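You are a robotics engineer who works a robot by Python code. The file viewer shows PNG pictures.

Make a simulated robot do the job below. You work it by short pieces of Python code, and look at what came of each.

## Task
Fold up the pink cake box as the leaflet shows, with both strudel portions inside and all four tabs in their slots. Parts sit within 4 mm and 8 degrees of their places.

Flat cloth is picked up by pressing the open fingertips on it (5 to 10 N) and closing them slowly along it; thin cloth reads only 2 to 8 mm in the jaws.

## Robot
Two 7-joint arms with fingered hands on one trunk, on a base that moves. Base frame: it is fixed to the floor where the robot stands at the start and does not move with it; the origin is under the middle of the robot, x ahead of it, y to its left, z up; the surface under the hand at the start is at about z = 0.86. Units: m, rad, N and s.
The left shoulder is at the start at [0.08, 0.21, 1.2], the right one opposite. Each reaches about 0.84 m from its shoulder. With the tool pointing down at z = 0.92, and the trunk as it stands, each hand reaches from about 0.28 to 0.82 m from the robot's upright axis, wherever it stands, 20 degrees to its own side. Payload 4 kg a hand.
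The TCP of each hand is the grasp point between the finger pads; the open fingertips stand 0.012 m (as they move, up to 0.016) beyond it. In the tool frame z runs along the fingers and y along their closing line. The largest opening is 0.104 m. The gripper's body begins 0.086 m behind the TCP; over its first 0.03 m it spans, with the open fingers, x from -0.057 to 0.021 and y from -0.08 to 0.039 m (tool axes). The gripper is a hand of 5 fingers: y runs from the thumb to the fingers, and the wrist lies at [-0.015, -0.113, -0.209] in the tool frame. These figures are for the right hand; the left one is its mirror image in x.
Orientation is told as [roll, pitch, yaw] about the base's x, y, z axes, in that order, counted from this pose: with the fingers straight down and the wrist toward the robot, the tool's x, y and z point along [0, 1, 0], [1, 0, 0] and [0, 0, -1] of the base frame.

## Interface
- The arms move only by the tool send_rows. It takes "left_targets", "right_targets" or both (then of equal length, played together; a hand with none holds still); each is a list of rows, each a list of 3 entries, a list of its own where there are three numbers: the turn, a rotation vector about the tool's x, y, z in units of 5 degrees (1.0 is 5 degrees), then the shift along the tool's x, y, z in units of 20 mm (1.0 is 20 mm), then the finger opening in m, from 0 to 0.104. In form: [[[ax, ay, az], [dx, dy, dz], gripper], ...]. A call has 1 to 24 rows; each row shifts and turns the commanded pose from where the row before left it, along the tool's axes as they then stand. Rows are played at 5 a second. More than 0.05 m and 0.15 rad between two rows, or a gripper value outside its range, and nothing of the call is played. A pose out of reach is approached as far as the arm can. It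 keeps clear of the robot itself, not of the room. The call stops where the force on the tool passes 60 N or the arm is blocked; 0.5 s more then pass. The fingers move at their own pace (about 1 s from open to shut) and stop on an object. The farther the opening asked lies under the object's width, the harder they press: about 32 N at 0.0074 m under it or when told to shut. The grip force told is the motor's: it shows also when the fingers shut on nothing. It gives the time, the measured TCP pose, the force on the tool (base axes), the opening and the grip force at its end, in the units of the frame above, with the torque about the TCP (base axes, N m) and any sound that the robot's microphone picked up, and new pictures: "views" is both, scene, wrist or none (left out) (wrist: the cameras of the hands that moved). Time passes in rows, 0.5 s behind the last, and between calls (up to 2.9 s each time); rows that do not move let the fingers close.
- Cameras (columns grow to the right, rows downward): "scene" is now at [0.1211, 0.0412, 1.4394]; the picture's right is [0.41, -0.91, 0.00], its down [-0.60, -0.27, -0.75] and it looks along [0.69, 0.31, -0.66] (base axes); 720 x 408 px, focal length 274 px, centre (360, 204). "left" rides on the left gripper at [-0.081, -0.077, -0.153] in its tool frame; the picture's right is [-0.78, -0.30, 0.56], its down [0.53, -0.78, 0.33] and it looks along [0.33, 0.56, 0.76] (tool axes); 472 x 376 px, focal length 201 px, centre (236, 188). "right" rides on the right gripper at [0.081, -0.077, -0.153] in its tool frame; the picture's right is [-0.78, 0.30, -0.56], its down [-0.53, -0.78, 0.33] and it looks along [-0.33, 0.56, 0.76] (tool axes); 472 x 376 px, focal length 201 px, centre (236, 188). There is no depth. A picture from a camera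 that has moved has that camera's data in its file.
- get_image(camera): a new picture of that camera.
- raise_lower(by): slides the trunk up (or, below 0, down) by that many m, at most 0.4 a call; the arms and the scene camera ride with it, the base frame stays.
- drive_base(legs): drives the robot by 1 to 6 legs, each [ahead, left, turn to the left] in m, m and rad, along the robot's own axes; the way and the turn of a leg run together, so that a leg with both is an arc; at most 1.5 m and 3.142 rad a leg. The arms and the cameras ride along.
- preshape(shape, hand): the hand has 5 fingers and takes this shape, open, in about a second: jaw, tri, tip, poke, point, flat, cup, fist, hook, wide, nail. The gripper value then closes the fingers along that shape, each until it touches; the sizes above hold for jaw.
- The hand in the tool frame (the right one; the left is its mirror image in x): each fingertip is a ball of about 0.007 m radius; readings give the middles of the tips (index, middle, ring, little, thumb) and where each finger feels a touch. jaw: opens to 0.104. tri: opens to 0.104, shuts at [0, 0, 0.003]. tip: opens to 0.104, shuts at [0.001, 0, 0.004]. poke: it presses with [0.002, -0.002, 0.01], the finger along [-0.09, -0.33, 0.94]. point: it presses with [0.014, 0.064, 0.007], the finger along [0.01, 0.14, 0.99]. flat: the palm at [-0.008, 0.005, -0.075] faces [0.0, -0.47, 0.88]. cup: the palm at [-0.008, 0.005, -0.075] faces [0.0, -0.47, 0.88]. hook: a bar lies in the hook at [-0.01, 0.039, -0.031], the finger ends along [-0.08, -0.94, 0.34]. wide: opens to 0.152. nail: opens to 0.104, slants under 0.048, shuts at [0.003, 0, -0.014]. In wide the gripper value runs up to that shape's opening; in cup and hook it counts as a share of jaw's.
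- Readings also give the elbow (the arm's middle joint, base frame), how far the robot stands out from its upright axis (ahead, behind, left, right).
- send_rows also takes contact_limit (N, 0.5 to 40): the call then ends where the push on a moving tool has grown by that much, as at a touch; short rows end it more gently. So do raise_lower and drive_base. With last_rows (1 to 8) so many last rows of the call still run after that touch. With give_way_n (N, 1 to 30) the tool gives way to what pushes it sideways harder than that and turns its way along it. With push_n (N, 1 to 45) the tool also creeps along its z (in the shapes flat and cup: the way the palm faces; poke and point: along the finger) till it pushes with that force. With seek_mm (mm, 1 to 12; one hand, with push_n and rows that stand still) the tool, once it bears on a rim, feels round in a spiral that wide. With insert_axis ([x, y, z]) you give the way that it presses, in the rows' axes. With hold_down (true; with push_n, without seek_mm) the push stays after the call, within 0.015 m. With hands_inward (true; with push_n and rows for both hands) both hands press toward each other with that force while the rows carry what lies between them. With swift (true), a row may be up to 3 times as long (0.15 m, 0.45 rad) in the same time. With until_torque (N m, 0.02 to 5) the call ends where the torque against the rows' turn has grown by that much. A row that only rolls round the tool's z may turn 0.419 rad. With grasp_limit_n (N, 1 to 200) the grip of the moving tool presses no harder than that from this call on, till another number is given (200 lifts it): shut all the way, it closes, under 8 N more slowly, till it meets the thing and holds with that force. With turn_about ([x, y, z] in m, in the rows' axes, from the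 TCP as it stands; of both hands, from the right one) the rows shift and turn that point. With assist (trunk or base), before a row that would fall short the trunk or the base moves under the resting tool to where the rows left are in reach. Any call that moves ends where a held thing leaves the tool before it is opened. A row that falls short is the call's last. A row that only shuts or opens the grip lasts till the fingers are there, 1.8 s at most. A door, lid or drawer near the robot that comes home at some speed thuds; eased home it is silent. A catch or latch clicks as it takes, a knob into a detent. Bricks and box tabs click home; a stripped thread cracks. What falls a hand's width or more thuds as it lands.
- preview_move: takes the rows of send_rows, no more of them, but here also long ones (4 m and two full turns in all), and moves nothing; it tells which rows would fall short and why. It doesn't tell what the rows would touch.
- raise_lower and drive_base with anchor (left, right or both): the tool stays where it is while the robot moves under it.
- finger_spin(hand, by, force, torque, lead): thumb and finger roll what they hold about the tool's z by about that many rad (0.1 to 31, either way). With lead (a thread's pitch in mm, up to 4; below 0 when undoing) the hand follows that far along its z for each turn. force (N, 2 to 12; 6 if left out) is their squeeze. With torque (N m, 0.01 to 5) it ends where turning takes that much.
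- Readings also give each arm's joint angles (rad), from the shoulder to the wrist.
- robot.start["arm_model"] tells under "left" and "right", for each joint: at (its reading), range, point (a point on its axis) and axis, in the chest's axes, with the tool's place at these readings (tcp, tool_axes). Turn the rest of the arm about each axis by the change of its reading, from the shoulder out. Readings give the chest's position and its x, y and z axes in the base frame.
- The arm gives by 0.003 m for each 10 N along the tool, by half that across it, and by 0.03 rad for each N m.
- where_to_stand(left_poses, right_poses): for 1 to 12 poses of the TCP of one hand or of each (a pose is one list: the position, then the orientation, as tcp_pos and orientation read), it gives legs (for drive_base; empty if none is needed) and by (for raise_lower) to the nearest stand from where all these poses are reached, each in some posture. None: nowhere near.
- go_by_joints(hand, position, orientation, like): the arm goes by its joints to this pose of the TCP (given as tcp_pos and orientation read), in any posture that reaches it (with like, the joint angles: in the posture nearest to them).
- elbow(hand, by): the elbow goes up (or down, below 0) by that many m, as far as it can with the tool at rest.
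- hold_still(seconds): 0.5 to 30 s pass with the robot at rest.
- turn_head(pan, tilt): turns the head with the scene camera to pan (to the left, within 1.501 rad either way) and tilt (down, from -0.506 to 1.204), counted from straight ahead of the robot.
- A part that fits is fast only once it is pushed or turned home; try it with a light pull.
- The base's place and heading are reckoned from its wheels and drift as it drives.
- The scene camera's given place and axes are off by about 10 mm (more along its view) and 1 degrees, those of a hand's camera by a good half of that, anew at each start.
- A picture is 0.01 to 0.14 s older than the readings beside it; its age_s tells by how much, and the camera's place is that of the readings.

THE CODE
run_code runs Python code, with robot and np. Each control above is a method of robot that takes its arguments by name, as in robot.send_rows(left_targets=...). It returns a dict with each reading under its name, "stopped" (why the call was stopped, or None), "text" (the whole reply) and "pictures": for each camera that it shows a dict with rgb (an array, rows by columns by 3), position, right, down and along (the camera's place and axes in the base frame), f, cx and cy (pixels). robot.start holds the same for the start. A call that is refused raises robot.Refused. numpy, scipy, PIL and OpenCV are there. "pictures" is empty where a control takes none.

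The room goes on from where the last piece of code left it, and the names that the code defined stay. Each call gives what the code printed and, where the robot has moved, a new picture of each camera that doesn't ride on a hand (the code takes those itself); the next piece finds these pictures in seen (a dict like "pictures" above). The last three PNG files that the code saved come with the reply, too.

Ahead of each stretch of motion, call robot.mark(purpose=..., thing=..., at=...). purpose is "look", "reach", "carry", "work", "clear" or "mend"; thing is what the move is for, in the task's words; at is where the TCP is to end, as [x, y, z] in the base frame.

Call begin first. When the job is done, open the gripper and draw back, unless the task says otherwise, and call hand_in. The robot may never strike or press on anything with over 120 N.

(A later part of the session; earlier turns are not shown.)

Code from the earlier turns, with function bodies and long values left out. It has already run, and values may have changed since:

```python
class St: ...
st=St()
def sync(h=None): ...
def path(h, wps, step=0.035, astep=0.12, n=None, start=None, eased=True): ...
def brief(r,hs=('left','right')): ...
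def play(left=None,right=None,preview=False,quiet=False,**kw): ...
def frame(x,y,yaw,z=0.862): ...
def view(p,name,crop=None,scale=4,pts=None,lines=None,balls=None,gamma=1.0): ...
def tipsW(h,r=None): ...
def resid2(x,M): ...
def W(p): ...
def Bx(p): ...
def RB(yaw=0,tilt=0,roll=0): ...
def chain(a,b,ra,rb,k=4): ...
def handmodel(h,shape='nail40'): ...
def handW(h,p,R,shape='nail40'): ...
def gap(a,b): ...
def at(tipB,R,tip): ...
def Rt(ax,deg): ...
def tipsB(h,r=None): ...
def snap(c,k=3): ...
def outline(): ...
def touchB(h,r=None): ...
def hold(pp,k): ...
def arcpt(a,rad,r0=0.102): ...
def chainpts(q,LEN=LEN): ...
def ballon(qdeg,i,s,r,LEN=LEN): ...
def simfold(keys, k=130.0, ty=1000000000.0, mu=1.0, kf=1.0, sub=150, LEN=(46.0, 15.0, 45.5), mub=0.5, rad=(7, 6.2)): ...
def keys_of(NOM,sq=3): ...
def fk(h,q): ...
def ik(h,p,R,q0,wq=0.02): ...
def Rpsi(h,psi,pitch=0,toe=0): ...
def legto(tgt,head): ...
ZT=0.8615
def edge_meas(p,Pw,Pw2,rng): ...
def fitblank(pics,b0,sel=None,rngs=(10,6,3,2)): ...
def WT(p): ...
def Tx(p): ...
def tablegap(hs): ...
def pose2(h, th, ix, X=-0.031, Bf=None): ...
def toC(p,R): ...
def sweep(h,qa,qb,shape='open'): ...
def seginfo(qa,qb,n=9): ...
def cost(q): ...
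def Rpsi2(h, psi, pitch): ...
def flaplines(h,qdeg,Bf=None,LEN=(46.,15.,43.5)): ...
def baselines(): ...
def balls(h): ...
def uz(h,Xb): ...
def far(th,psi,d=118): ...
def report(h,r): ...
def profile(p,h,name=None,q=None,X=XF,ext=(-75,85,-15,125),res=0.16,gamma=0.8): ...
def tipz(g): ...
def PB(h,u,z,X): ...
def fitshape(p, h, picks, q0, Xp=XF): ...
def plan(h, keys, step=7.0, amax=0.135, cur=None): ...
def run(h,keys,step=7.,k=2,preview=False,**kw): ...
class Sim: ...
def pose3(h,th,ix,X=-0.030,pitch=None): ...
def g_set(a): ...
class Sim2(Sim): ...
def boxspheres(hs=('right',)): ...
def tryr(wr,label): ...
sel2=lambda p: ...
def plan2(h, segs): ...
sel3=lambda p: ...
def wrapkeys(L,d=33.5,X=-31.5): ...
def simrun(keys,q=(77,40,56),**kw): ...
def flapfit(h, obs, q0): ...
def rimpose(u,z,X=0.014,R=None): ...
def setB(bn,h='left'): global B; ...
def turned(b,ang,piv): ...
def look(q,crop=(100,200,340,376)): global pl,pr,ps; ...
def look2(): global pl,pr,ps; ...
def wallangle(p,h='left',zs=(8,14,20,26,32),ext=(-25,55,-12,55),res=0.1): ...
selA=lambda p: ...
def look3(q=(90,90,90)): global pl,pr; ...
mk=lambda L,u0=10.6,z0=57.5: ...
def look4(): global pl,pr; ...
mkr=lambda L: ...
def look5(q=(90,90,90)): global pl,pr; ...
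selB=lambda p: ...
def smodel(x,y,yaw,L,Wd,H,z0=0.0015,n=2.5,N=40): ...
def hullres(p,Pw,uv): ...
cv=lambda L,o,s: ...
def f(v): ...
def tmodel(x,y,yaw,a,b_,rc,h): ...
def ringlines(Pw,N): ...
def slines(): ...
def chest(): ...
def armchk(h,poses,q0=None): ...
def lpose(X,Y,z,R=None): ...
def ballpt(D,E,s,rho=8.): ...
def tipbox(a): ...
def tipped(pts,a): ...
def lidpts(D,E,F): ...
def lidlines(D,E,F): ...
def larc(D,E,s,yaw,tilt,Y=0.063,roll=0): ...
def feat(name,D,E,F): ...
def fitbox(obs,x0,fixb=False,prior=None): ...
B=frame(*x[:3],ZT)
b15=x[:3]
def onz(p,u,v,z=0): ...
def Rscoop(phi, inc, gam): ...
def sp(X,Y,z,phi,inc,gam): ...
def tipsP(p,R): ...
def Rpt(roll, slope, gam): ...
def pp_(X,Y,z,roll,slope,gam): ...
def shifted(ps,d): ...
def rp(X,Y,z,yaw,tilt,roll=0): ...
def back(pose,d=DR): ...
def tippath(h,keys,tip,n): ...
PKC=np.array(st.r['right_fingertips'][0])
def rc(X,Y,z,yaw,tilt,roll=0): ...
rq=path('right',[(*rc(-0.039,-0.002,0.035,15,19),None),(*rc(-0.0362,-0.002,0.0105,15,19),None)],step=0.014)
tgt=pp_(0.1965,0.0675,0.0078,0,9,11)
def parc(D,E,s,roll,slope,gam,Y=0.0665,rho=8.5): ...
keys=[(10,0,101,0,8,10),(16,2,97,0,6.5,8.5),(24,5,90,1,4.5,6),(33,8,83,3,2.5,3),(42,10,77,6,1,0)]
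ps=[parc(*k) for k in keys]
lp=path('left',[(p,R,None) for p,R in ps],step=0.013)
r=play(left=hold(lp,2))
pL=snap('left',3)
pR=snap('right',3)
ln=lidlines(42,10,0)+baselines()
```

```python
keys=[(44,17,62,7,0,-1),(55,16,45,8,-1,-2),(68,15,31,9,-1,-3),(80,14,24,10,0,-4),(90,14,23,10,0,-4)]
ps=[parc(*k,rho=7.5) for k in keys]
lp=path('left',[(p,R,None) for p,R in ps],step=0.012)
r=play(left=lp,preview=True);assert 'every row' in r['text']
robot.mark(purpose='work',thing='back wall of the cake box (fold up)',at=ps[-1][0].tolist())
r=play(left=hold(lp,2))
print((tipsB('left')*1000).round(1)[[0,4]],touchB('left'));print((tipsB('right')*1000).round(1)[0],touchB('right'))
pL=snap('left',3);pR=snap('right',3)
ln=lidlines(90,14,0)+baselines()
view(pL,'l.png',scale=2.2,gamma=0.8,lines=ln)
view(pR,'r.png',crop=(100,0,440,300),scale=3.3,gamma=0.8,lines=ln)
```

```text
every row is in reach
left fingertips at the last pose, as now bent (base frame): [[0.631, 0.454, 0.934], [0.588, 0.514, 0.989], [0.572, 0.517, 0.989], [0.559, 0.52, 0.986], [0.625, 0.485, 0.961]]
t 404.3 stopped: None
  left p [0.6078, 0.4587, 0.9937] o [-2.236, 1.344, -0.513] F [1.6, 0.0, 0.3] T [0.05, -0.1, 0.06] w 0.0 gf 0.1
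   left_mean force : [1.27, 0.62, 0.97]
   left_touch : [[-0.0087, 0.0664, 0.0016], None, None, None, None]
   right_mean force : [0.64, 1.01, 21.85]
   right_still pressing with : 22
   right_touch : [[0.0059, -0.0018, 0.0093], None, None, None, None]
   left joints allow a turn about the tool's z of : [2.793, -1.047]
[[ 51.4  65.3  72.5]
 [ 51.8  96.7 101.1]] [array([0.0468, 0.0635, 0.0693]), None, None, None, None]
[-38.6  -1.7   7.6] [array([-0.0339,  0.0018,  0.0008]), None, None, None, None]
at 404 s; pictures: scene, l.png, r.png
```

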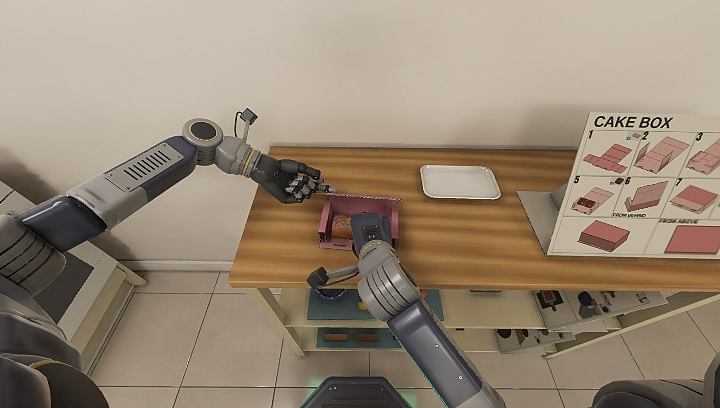

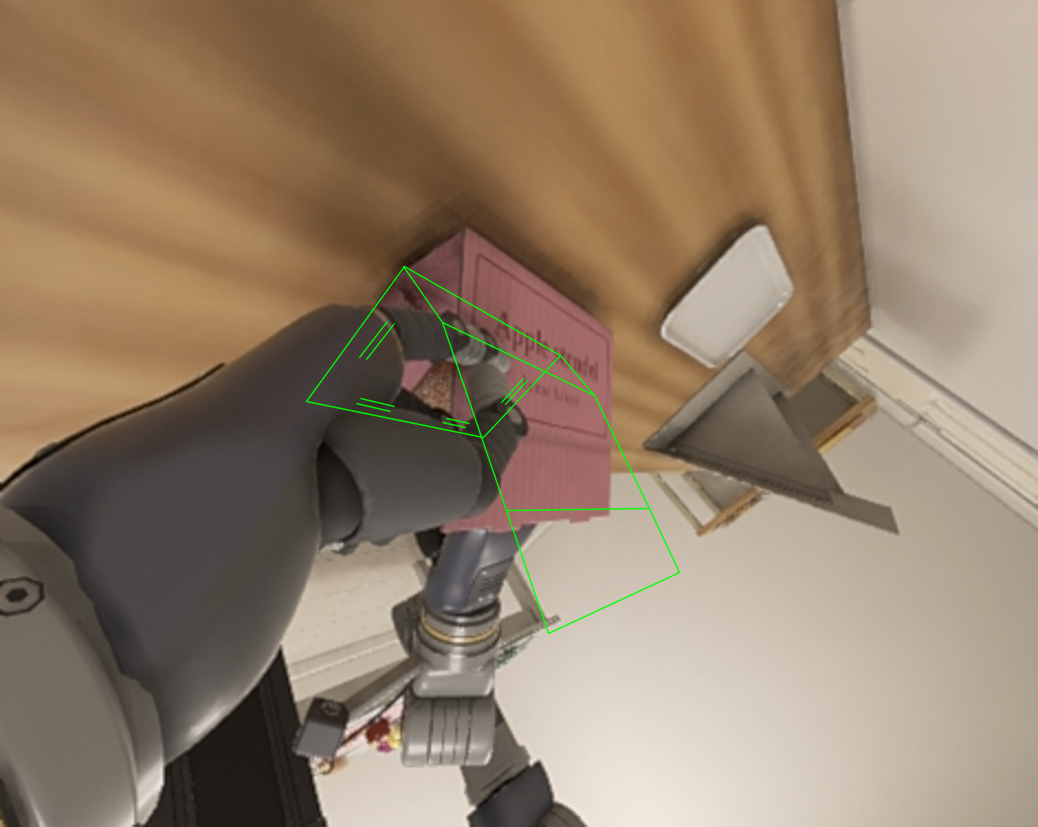

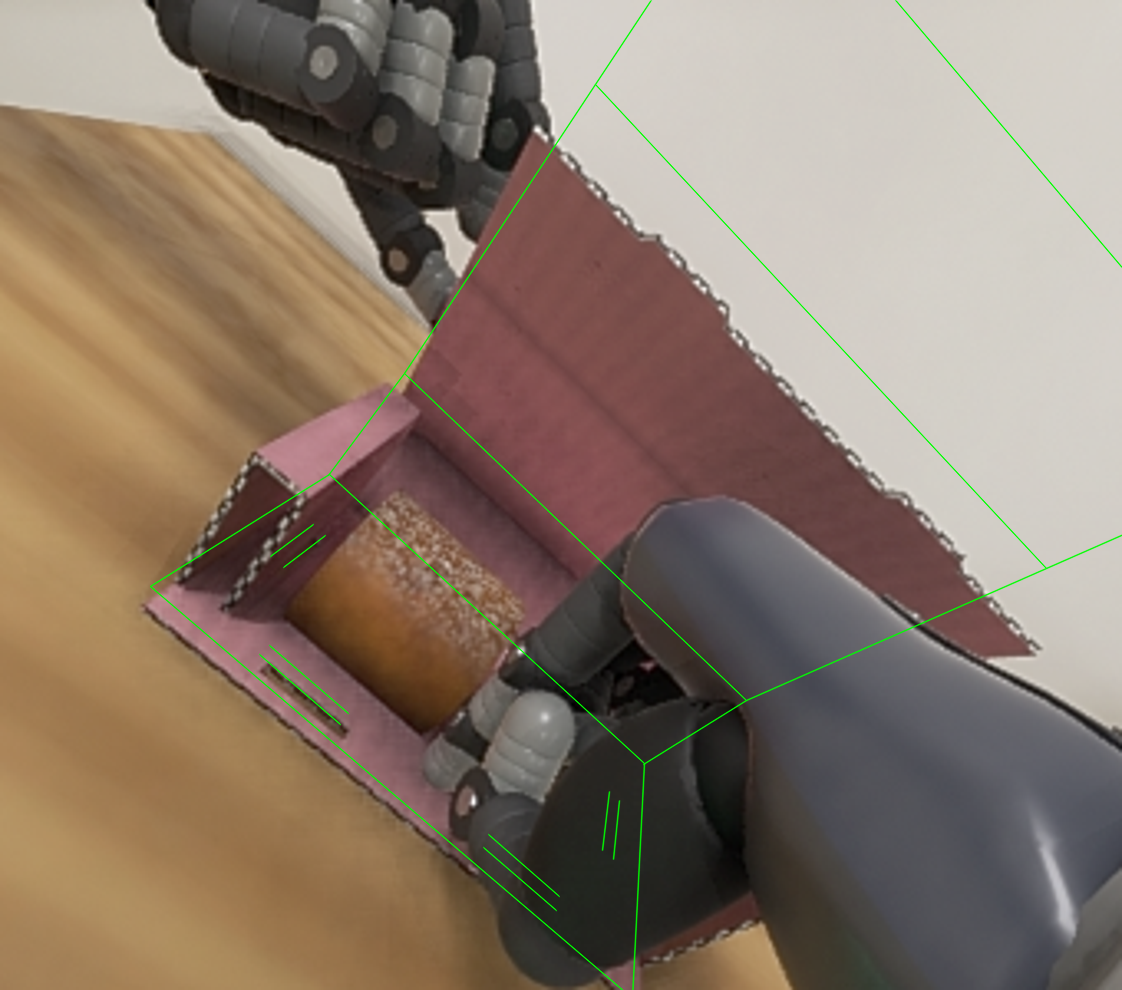

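```python
pS=snap('scene',3)
obs=[(pR,'GL',(262.7,39.4)),(pR,'GR',(413.9,197.6)),(pR,'fL',(240.9,84.2)),(pR,'FL',(144.2,183.6)),(pR,'LFt',(176.7,138.5)),(pR,'LBt',(217.6,116.4)),
(pL,'EL',(211.8,104.1)),(pL,'ER',(278.2,150.9)),(pL,'GR',(276.8,233.6)),(pL,'GL',(201.4,241.4))]
x=fitbox(obs,[*b15,50,70,0])
print(Bx([x[0],x[1],ZT]))
Bs=B;B=frame(*x[:3],ZT)
ln=lidlines(*x[3:])+baselines()
print(np.round(lidpts(*x[3:]),4))
view(pL,'l.png',crop=(140,70,320,260),scale=5,gamma=0.7,lines=ln)
view(pR,'r.png',crop=(100,0,440,300),scale=3.3,gamma=0.8,lines=ln)
view(pS,'s.png',crop=(290,160,430,270),scale=7,gamma=0.8,lines=ln)
print((tipsB('left')*1000).round(1)[[0,4]],touchB('left'));print((tipsB('right')*1000).round(1)[0],touchB('right'))
```

```text
[  0.5956   0.3755   0.2726  26.6528 107.3093  -7.2715]
[('GL', (-0.2, -0.2)), ('GR', (0.6, 0.5)), ('fL', (-1.7, -1.4)), ('FL', (-0.2, 1.0)), ('LFt', (2.4, -0.5)), ('LBt', (0.8, -0.0)), ('EL', (-0.9, -0.4)), ('ER', (0.1, 0.2)), ('GR', (0.3, 0.1)), ('GL', (0.2, -1.0))]
[-0.0038 -0.0022  0.    ]
[[ 0.047  -0.0005]
 [ 0.0908  0.0215]
 [ 0.0255  0.0891]
 [-0.0012  0.125 ]]
[[ 57.7  65.5  72.5]
 [ 59.2  96.8 101.1]] [array([0.053 , 0.0638, 0.0693]), None, None, None, None]
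[-34.7   1.7   7.6] [array([-0.0299,  0.0051,  0.0008]), None, None, None, None]
at 404 s; pictures: l.png, r.png, s.png
```

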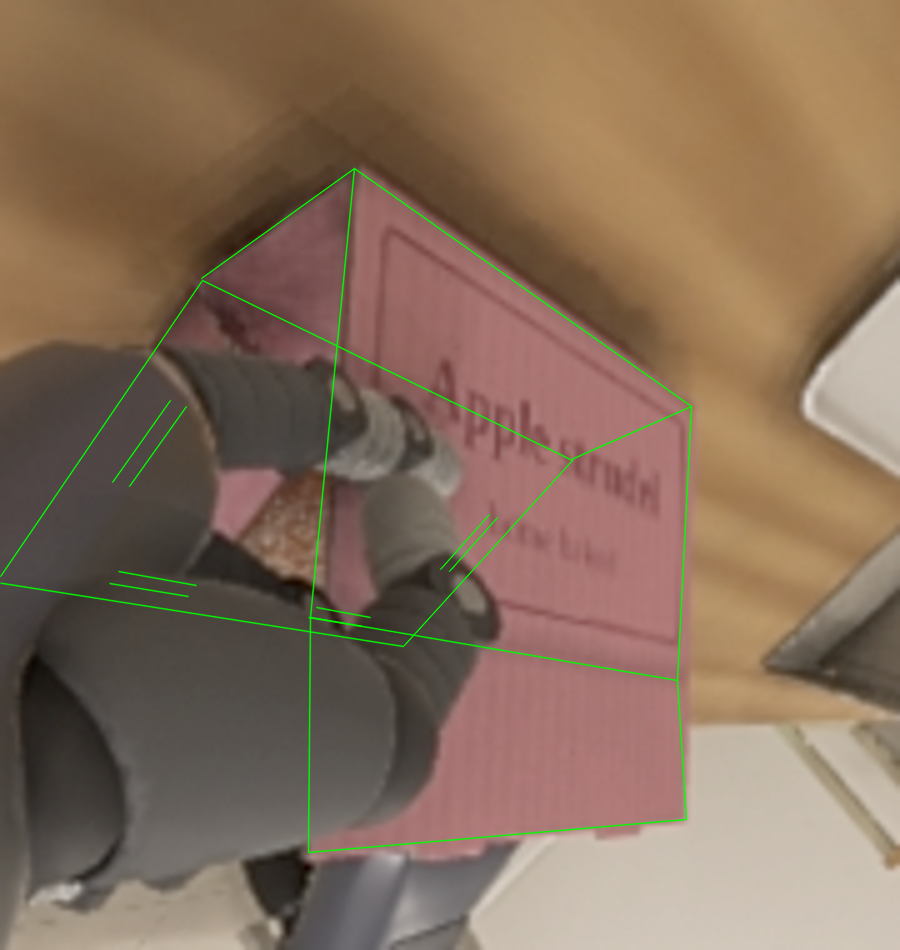

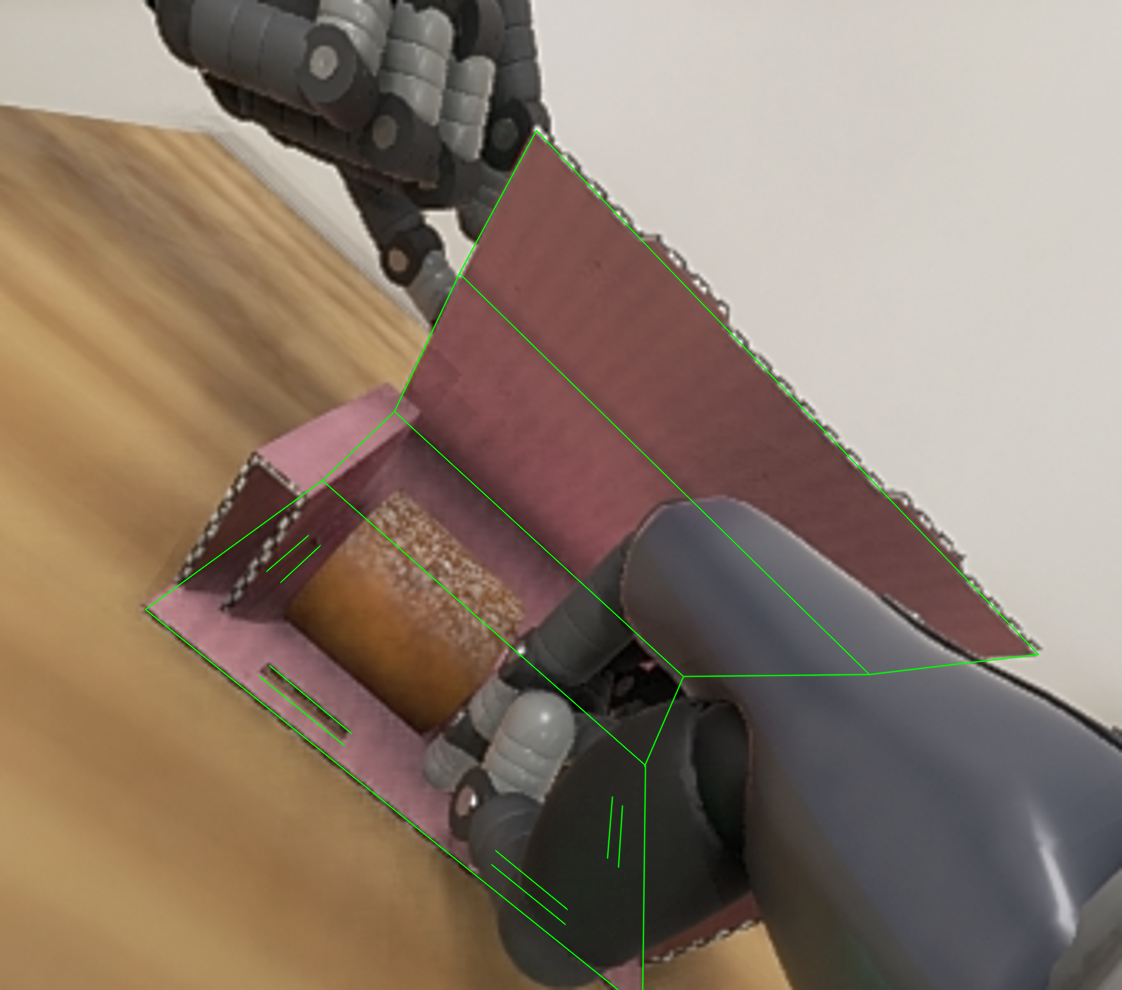

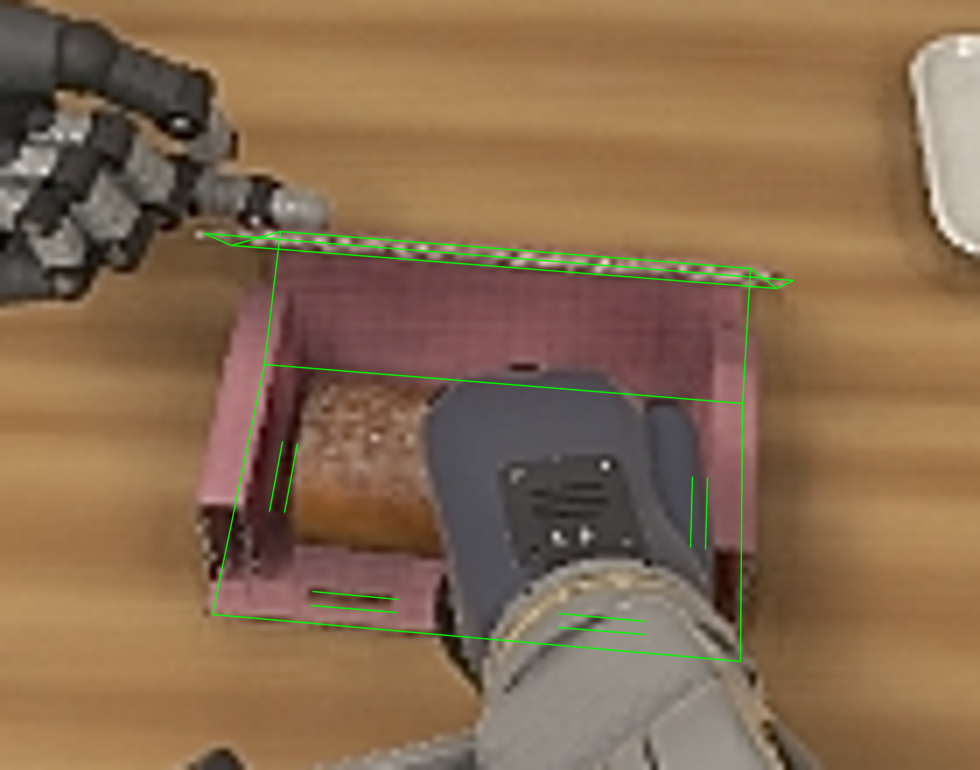

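```python
print(st.r['text'])
obs=[(pR,'GL',(262.7,39.4)),(pR,'GR',(413.9,197.6)),(pR,'FL',(144.2,183.6)),(pR,'LFt',(176.7,138.5)),(pR,'LBt',(217.6,116.4)),
(pS,'FL',(290+212/7,160+612/7)),(pS,'GL',(290+197/7,160+234/7)),(pS,'GR',(290+793/7,160+281/7)),(pS,'LFt',(290+200/7,160+503/7)),(pS,'RFt',(290+757/7,160+552/7))]
x2=fitbox(obs,[*b15,27,107,0])
```

```text
clock: 404.3
left_tcp_pos: [0.6078, 0.4587, 0.9937]
left_orientation: [-2.236, 1.344, -0.513]
left_wrist_force: [1.6, 0.0, 0.3]
left_mean force: [1.27, 0.62, 0.97]
left_torque: [0.05, -0.1, 0.06]
left_width: 0.0
left_gripper_force: 0.1
left_shape: point
left_fingertips: [[-0.0137, 0.0637, -0.0002], [0.0097, -0.0066, -0.0576], [0.0249, -0.0097, -0.0623], [0.0373, -0.0102, -0.0676], [-0.0169, 0.0311, -0.0272]]
left_touch: [[-0.0087, 0.0664, 0.0016], -, -, -, -]
left_joint angles: [0.833, 1.25, -1.578, 1.244, 2.349, -1.234, 1.428]
left_elbow: [0.2427, 0.7114, 1.1006]
right_tcp_pos: [0.567, 0.3663, 0.8716]
right_orientation: [0.014, -0.353, 0.493]
right_wrist_force: [-0.3, 0.7, 22.7]
right_mean force: [0.64, 1.01, 21.85]
right_still pressing with: 22
right_torque: [0.12, 0.0, 0.01]
right_width: 0.0
right_gripper_force: 0.2
right_shape: poke
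right_fingertips: [[0.0038, -0.0045, 0.0011], [-0.0099, -0.0037, -0.0469], [-0.0257, -0.0075, -0.055], [-0.0375, -0.0091, -0.0626], [0.0055, -0.0038, -0.0408]]
right_touch: [[0.0059, -0.0018, 0.0093], -, -, -, -]
right_joint angles: [-0.012, -0.028, -0.723, 1.988, -0.562, -1.115, 0.616]
right_elbow: [0.2928, 0.028, 0.8934]
left joints allow a turn about the tool's z of: [2.793, -1.047]
trunk travel left (down, up): [-0.569, 0.271]
robot x, y, heading: [0.1607, 0.2156, 0.363]
stands out: [0.563, 0.27, 0.504, 0.295]
chest position: [0.158, 0.2163, 1.1936]
chest axes: [[0.9347, 0.3554, -0.0003], [-0.3554, 0.9347, -0.0009], [-0.0001, 0.001, 1.0]]
head pan, tilt: [0.002, 0.902]
[  0.5953   0.3757   0.2709  25.738  105.7356  -0.3926]
[('GL', (-0.5, -0.3)), ('GR', (0.0, 0.1)), ('FL', (-0.7, 0.7)), ('LFt', (1.9, -0.8)), ('LBt', (0.6, -0.2)), ('FL', (-0.1, 0.3)), ('GL', (0.9, -0.3)), ('GR', (-0.2, -0.2)), ('LFt', (0.5, 0.1)), ('RFt', (-0.0, -0.0))]
at 404 s; pictures: none, as the robot has not moved
```

```python
b16=x2[:3];B=frame(*b16,ZT)
sync('left')
K=[(0.073,0.067,0.079,10,0,-3),(0.092,0.069,0.078,8,2,-2),(0.110,0.070,0.056,4,5,0),(0.112,0.070,0.026,0,8,0),(0.106,0.070,0.011,0,9,0)]
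lp=path('left',[(*pp_(*k),None) for k in K],step=0.016)
r=play(left=lp,preview=True);assert 'every row' in r['text']
robot.mark(purpose='mend',thing='back wall of the cake box (get the finger behind it)',at=lp[0][-1][0].tolist())
r=play(left=lp)
print((tipsB('left')*1000).round(1)[[0,4]],touchB('left'));print((tipsB('right')*1000).round(1)[0],touchB('right'),st.r['right_fingertips'][0])
pL=snap('left',3);pR=snap('right',3);pS=snap('scene',3)
ln=lidlines(26,80,0)+baselines()
view(pL,'l.png',crop=(130,70,360,376),scale=3.4,gamma=0.7,lines=ln)
view(pR,'r.png',crop=(100,0,440,300),scale=3.3,gamma=0.8,lines=ln)
view(pS,'s.png',crop=(290,140,430,270),scale=7,gamma=0.8,lines=ln)
```

```text
every row is in reach
left fingertips at the last pose, as now bent (base frame): [[0.676, 0.472, 0.87], [0.64, 0.52, 0.942], [0.625, 0.521, 0.945], [0.612, 0.523, 0.945], [0.674, 0.498, 0.903]]
t 406.6 stopped: None
  left p [0.6653, 0.4681, 0.9341] o [0.245, 1.552, 2.065] F [-0.5, -0.8, 1.2] T [-0.04, 0.0, 0.01] w 0.0959 gf 0.1
   right_still pressing with : 22
   right_touch : [[0.0073, -0.003, 0.0093], None, None, None, None]
   left joints allow a turn about the tool's z of : [2.618, -0.698]
[[106.1  70.9   9.8]
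 [109.5  97.7  41.9]] None
[-34.6   0.8   6.8] [array([-0.031 ,  0.0058,  0.0002]), None, None, None, None] [0.0033, -0.0051, 0.0015]
at 407 s; pictures: scene, l.png, r.png, s.png
```

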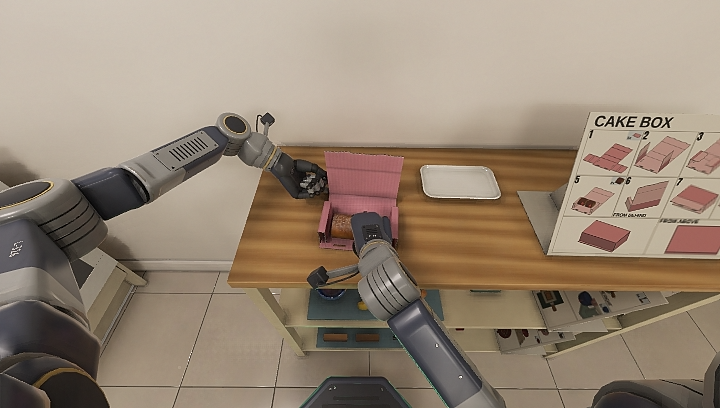

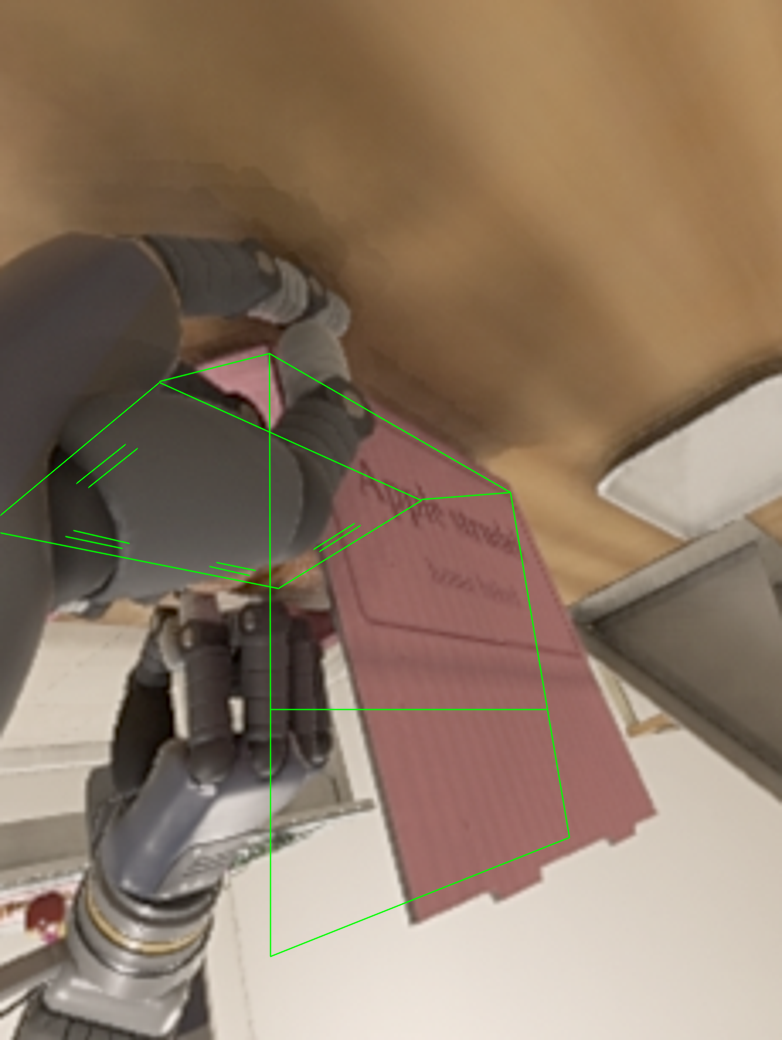

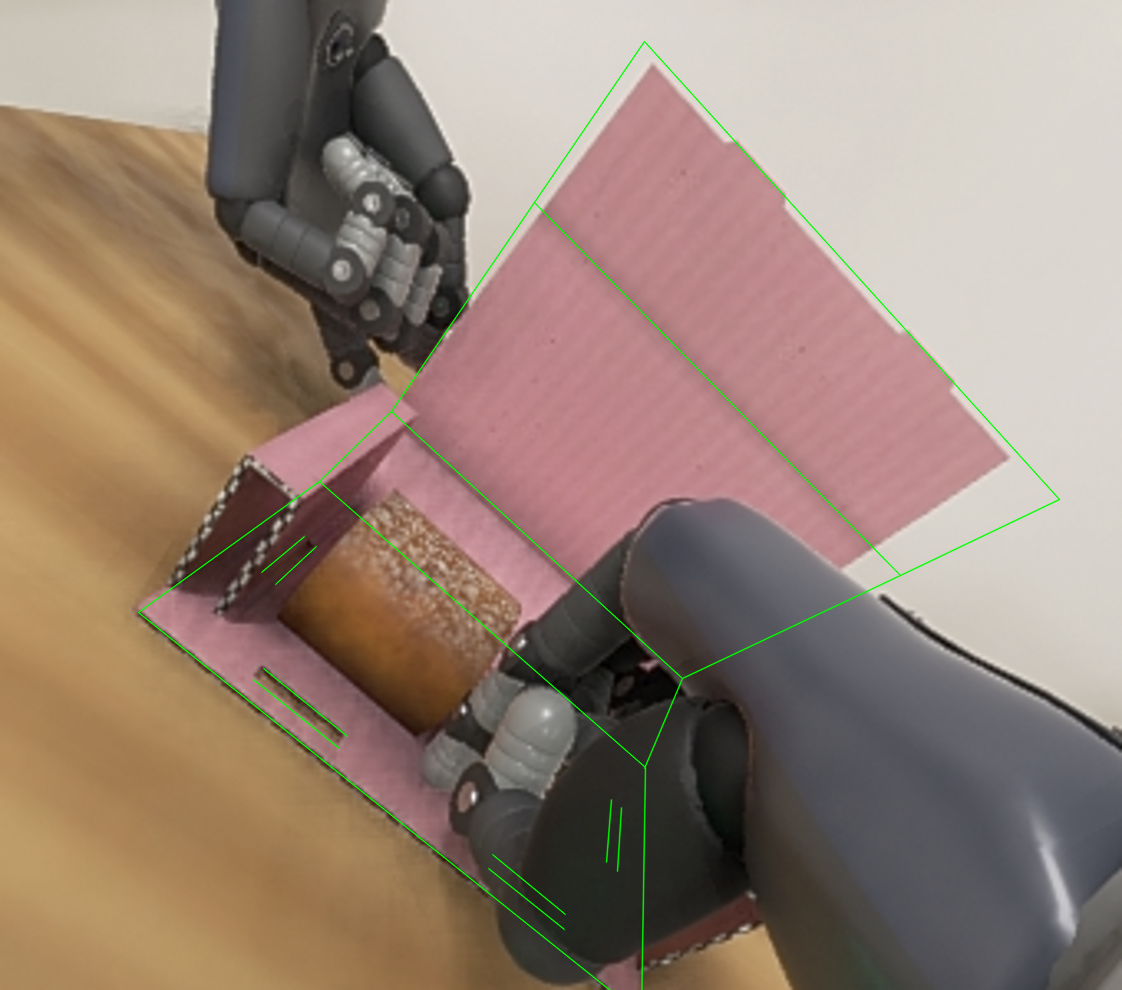

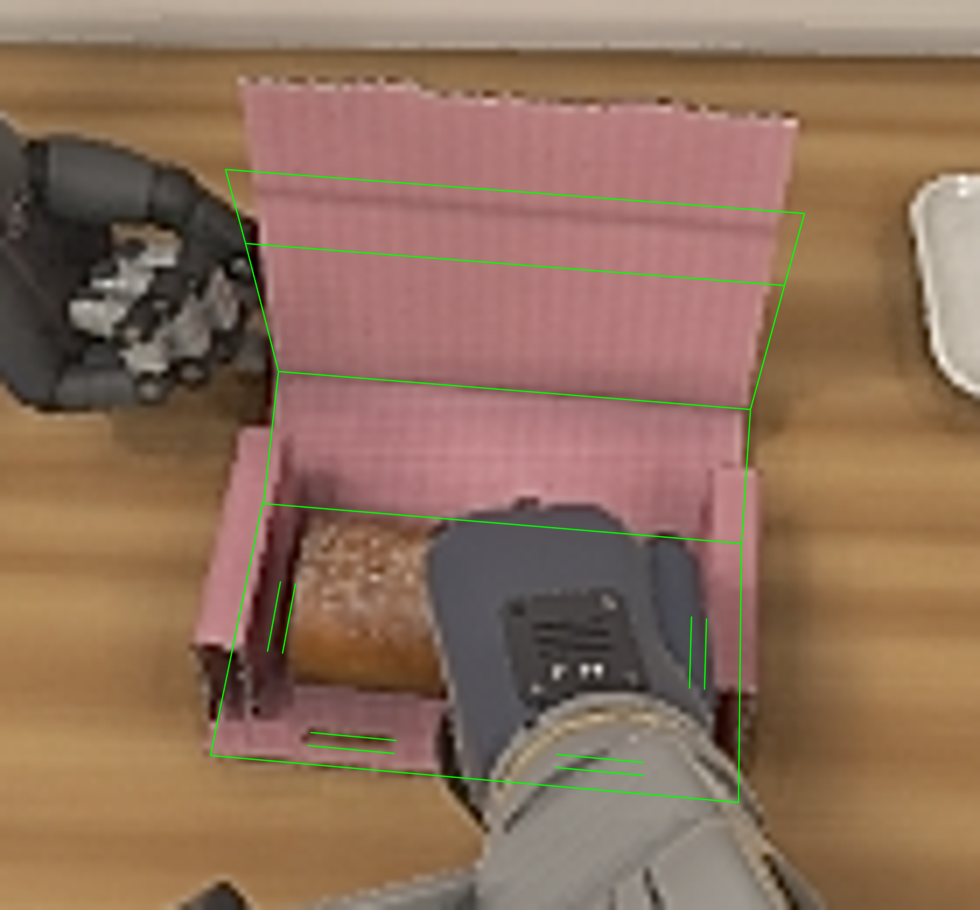

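```python
S7=lambda u,v:(290+u/7,140+v/7)
R3=lambda u,v:(100+u/3.3,v/3.3)
L3=lambda u,v:(130+u/3.4,70+v/3.4)
obs=[(pR,'GL',R3(653,64)),(pR,'GR',R3(1009,458)),(pR,'FL',R3(137,609)),(pR,'LFt',R3(247,458)),(pR,'LBt',R3(383,385)),
(pS,'FL',S7(210,753)),(pS,'GL',S7(240,79)),(pS,'GR',S7(798,122)),(pS,'LFt',S7(196,642)),(pS,'RFt',S7(756,693)),(pS,'ER',S7(747,412)),(pS,'EL',S7(277,371)),(pS,'fR',S7(779,229)),(pS,'fL',S7(256,189)),
(pL,'EL',L3(267,347)),(pL,'GL',L3(413,923)),(pL,'GR',L3(657,813))]
x3=fitbox(obs,[*b16,22,63,0]);print(np.round(lidpts(*x3[3:]),4))
print(st.r['left_fingertips'])
```

```text
[ 0.5948  0.3761  0.2728 22.2322 69.4662 -0.5305]
[('GL', (-0.9, -0.8)), ('GR', (0.4, -0.1)), ('FL', (-0.8, 0.8)), ('LFt', (1.1, -0.7)), ('LBt', (0.7, -0.7)), ('FL', (-0.3, 0.5)), ('GL', (0.4, 0.6)), ('GR', (0.6, 0.3)), ('LFt', (0.6, 0.5)), ('RFt', (-0.1, -0.0)), ('ER', (-0.0, -0.1)), ('EL', (0.0, 0.5)), ('fR', (0.4, -0.1)), ('fL', (-0.1, 0.0)), ('EL', (-0.1, -1.0)), ('GL', (0.3, -0.0)), ('GR', (0.1, 0.2))]
[[ 0.047  -0.0005]
 [ 0.0924  0.018 ]
 [ 0.0896  0.112 ]
 [ 0.0887  0.1567]]
[[-0.0142, 0.0627, 0.0002], [0.0097, -0.0066, -0.0576], [0.0249, -0.0097, -0.0623], [0.0373, -0.0102, -0.0676], [-0.0169, 0.0311, -0.0272]]
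at 407 s; pictures: none, as the robot has not moved
```

```python
b17=x3[:3];B=frame(*b17,ZT)
sync('right');p0,R0r=st.cmd['right']
robot.mark(purpose='mend',thing='cake box floor (re-seat the holding finger)',at=rc(-0.037,0.047,0.012,10,28)[0].tolist())
w1=(p0+np.array([0,0,0.020])+B[1]@np.array([-0.004,0.002,0]),R0r,None)
p2,R2=rc(-0.043,0.045,0.028,10,28)
rq=path('right',[w1,(p2,R2,None)],step=0.014,astep=0.07)
r=play(right=rq);sync('right')
print((tipsB('right')*1000).round(1),touchB('right'),st.r['right_fingertips'][0])
pL=snap('left',3);pR=snap('right',3);pS=snap('scene',3)
ln=lidlines(22,69.5,0)+baselines()
view(pR,'r.png',crop=(100,0,472,376),scale=3,gamma=0.8,lines=ln)
view(pS,'s.png',crop=(290,140,430,270),scale=7,gamma=0.8,lines=ln)
```

```text
t 408.3 stopped: None
  right p [0.5381, 0.4025, 0.8795] o [-0.02, -0.464, 0.455] F [0.2, 0.2, -1.0] T [0.01, 0.0, 0.01] w 0.0 gf 0.0
   right joints allow a turn about the tool's z of : [2.967, -5.061]
[[-46.6  44.2  15.4]
 [-69.8  27.5  58.5]
 [-74.   10.8  64.3]
 [-76.8  -1.6  70.6]
 [-69.9  43.   52.7]] None [0.0034, 0.0002, 0.0029]
at 408 s; pictures: scene, r.png, s.png
```

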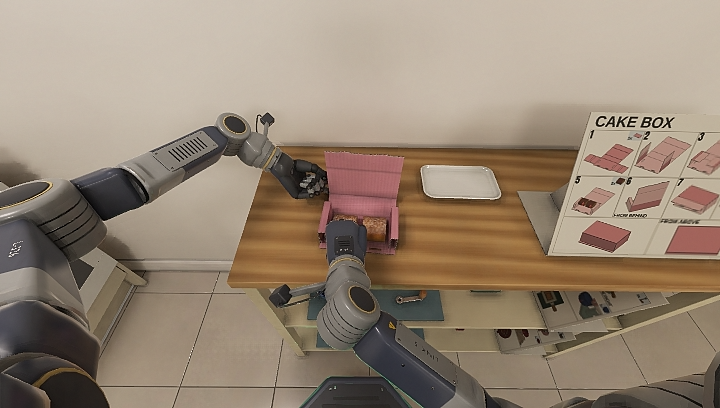

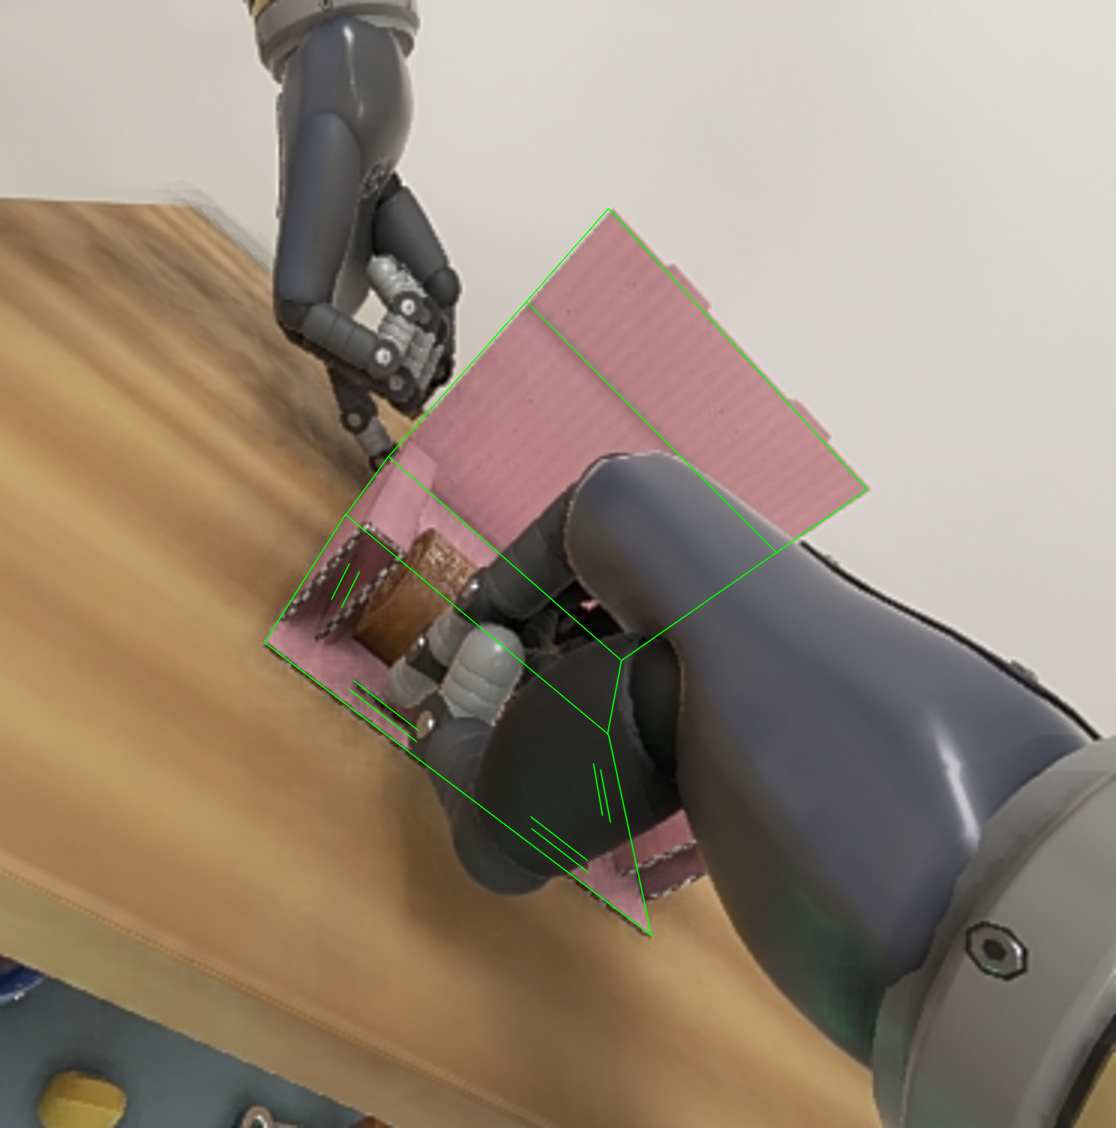

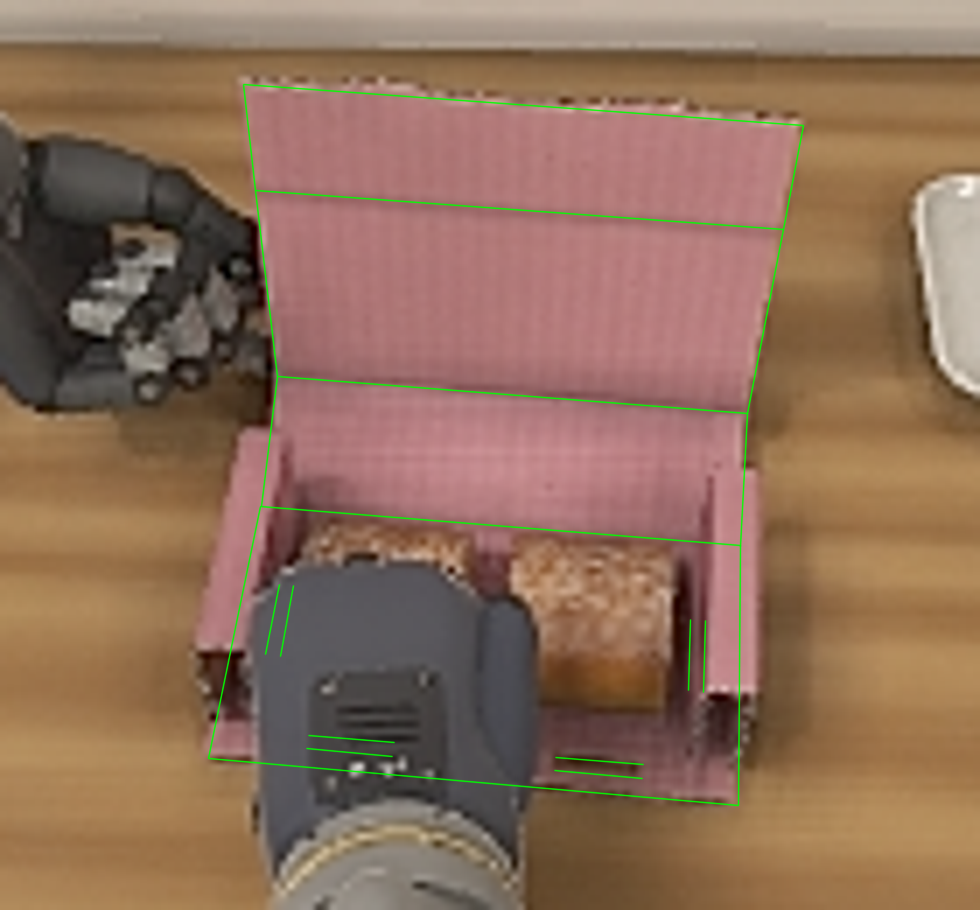

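```python
PKC=np.array(st.r['right_fingertips'][0])
t_=rc(-0.0378,0.047,0.0085,10,28)
r=play(right=path('right',[(*t_,None)],n=2),quiet=True)
robot.mark(purpose='work',thing='cake box floor (hold it down)',at=t_[0].tolist())
r=play(right=([st.cmd['right']]*6,[st.grip['right']]*6),push_n=22,hold_down=True)
print((tipsB('right')*1000).round(1)[0],touchB('right'),st.r['right_fingertips'][0])
def carc(psi,Rc,roll,slope,gam=0,Y=0.069):
    a=np.radians(psi);return pp_(0.047+Rc/1000*np.cos(a),Y,-0.0005+Rc/1000*np.sin(a),roll,slope,gam)
keys=[(13,55,0,9),(22,54.5,0,9),(32,54.5,0,9),(42,54.5,0,10)]
lp=path('left',[(*carc(*k),None) for k in keys],step=0.006)
robot.mark(purpose='work',thing='back wall of the cake box (fold up)',at=lp[0][-1][0].tolist())
r=play(left=hold(lp,2))
def fB(h,key='mean force'):
    v=st.r.get(h+'_'+key) or st.r[h+'_wrist_force'];return (np.array(v)@B[1]).round(2)
def stat():
    for h in ('left','right'):
        tb=touchB(h);print(h,'tip',(tipsB(h)*1000).round(1)[0],'touch',None if tb is None else [None if q is None else (q*1000).round(1).tolist() for q in tb],'F',fB(h),'tool tip',st.r[h+'_fingertips'][0])
stat()
pL=snap('left',3);pR=snap('right',3);pS=snap('scene',3)
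ln=lidlines(50,69.5,0)+baselines()
view(pR,'r.png',crop=(100,0,472,376),scale=3,gamma=0.8,lines=ln)
view(pL,'l.png',crop=(130,70,360,376),scale=3.4,gamma=0.7,lines=ln)
```

```text
t 410.6 stopped: None
  right p [0.5461, 0.4083, 0.8702] o [0.016, -0.514, 0.448] F [-5.5, -2.1, 23.5] T [0.17, -0.08, 0.03] w 0.0 gf 0.1
   left_mean force : [0.05, 0.11, 0.15]
   right_mean force : [-3.66, -1.64, 16.32]
   right_still pressing with : 22
   right_touch : [[0.0042, 0.0026, 0.0115], None, None, None, None]
   right joints allow a turn about the tool's z of : [2.967, -5.061]
[-36.8  45.3   6.1] [array([-0.0312,  0.0498,  0.    ]), None, None, None, None] [0.0009, 0.0001, 0.0031]
t 412.9 stopped: None
  left p [0.6495, 0.4619, 0.9593] o [-0.266, 1.532, 1.563] F [4.7, 2.9, -1.0] T [0.15, -0.29, -0.04] w 0.0001 gf 0.0
   left_mean force : [4.35, 2.22, -1.11]
   left_touch : [[-0.009, 0.0638, -0.0002], None, None, None, None]
   right_mean force : [-5.65, -2.97, 21.72]
   right_still pressing with : 22
   right_touch : [[0.0057, 0.0029, 0.0111], None, None, None, None]
   left joints allow a turn about the tool's z of : [2.967, -0.873]
left tip [90.3 69.2 35.7] touch [[85.5, 70.3, 34.1], None, None, None, None] F [ 4.79  0.97 -1.11] tool tip [-0.0138, 0.0623, 0.0008]
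right tip [-35.9  46.4   6.6] touch [[-31.3, 51.4, 0.4], None, None, None, None] F [-6.24 -1.34 21.72] tool tip [0.0017, 0.0012, 0.003]
at 413 s; pictures: scene, r.png, l.png
```

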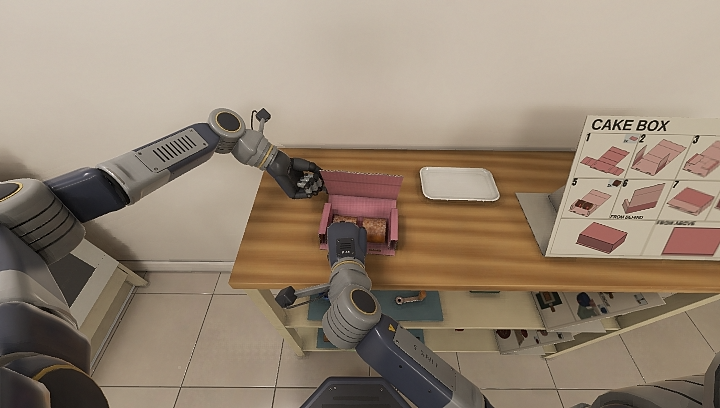

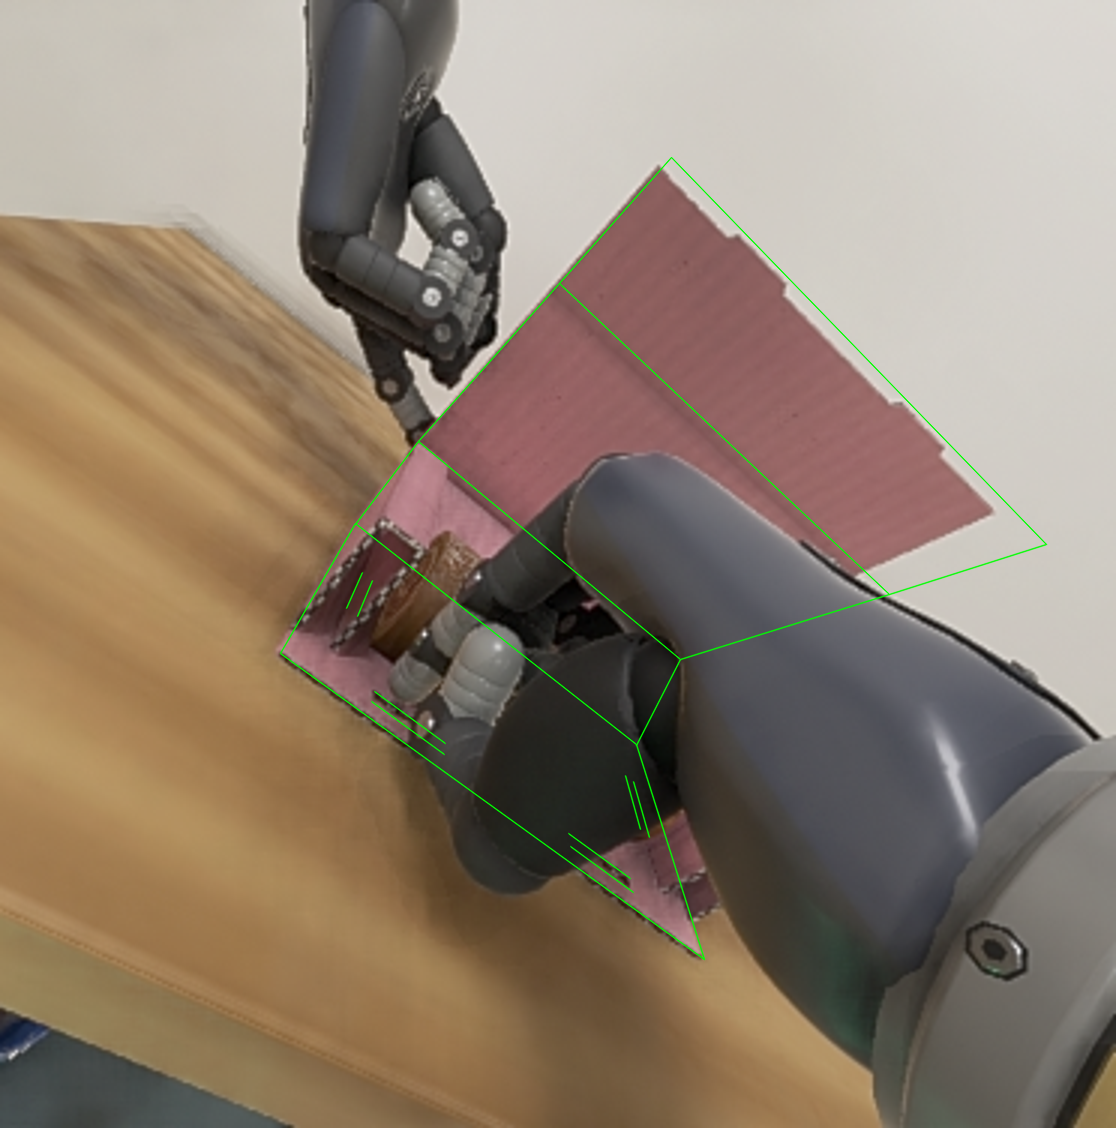

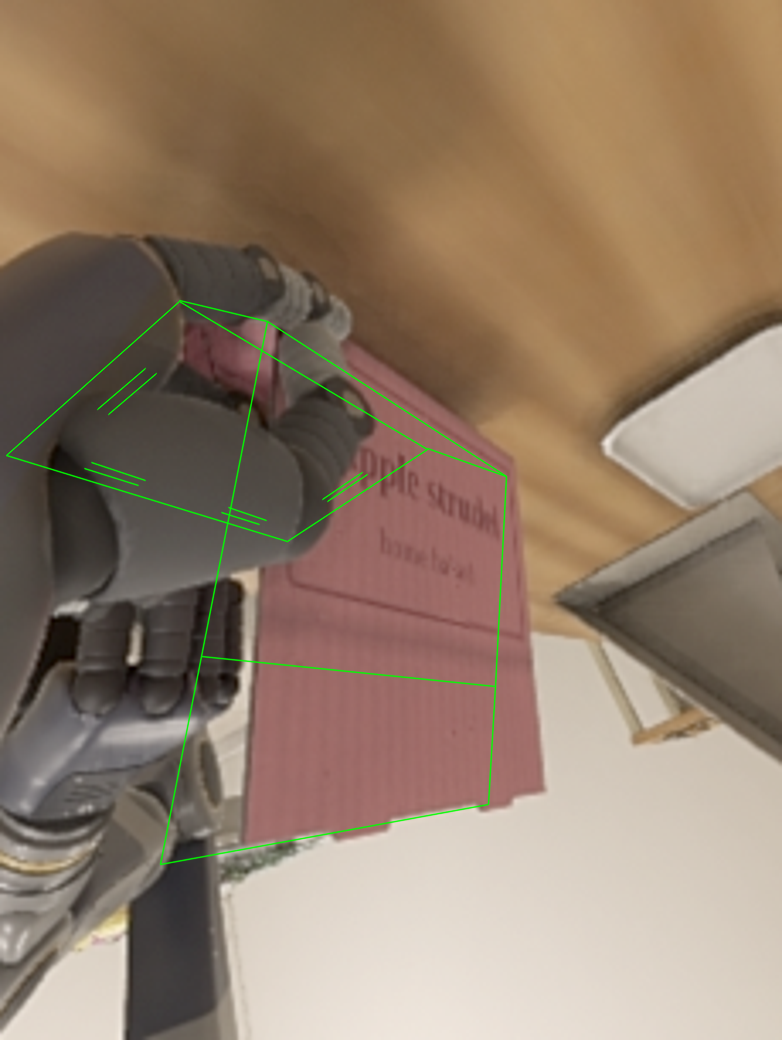

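```python
keys=[(52,54,0,12),(62,54,0,16),(72,54,0,21),(80,54,0,25)]
lp=path('left',[(*carc(*k),None) for k in keys],step=0.006,astep=0.05)
r=play(left=lp,preview=True);assert 'every row' in r['text']
robot.mark(purpose='work',thing='back wall of the cake box (fold up)',at=lp[0][-1][0].tolist())
r=play(left=hold(lp,2),quiet=True);print(r['stopped'],r.get('heard'))
stat()
pL=snap('left',3);pR=snap('right',3);pS=snap('scene',3)
ln=lidlines(82,69.5,0)+baselines()
view(pR,'r.png',crop=(100,0,472,376),scale=3,gamma=0.8,lines=ln)
view(pL,'l.png',crop=(130,70,360,376),scale=3.4,gamma=0.7,lines=ln)
view(pS,'s.png',crop=(290,160,430,290),scale=7,gamma=0.8,lines=ln)
```

```text
every row is in reach
left fingertips at the last pose, as now bent (base frame): [[0.63, 0.457, 0.914], [0.598, 0.484, 0.997], [0.582, 0.484, 1.002], [0.57, 0.486, 1.003], [0.628, 0.474, 0.952]]
None None
left tip [58.5 67.6 55.9] touch [[55.2, 65.6, 48.2], None, None, None, None] F [4.   0.4  3.71] tool tip [-0.0134, 0.0604, 0.0013]
right tip [-35.9  46.7   6.4] touch [[-30.1, 49.5, 0.5], None, None, None, None] F [ 0.42  0.98 22.56] tool tip [0.0034, -0.0014, 0.002]
at 415 s; pictures: scene, r.png, l.png, s.png
```

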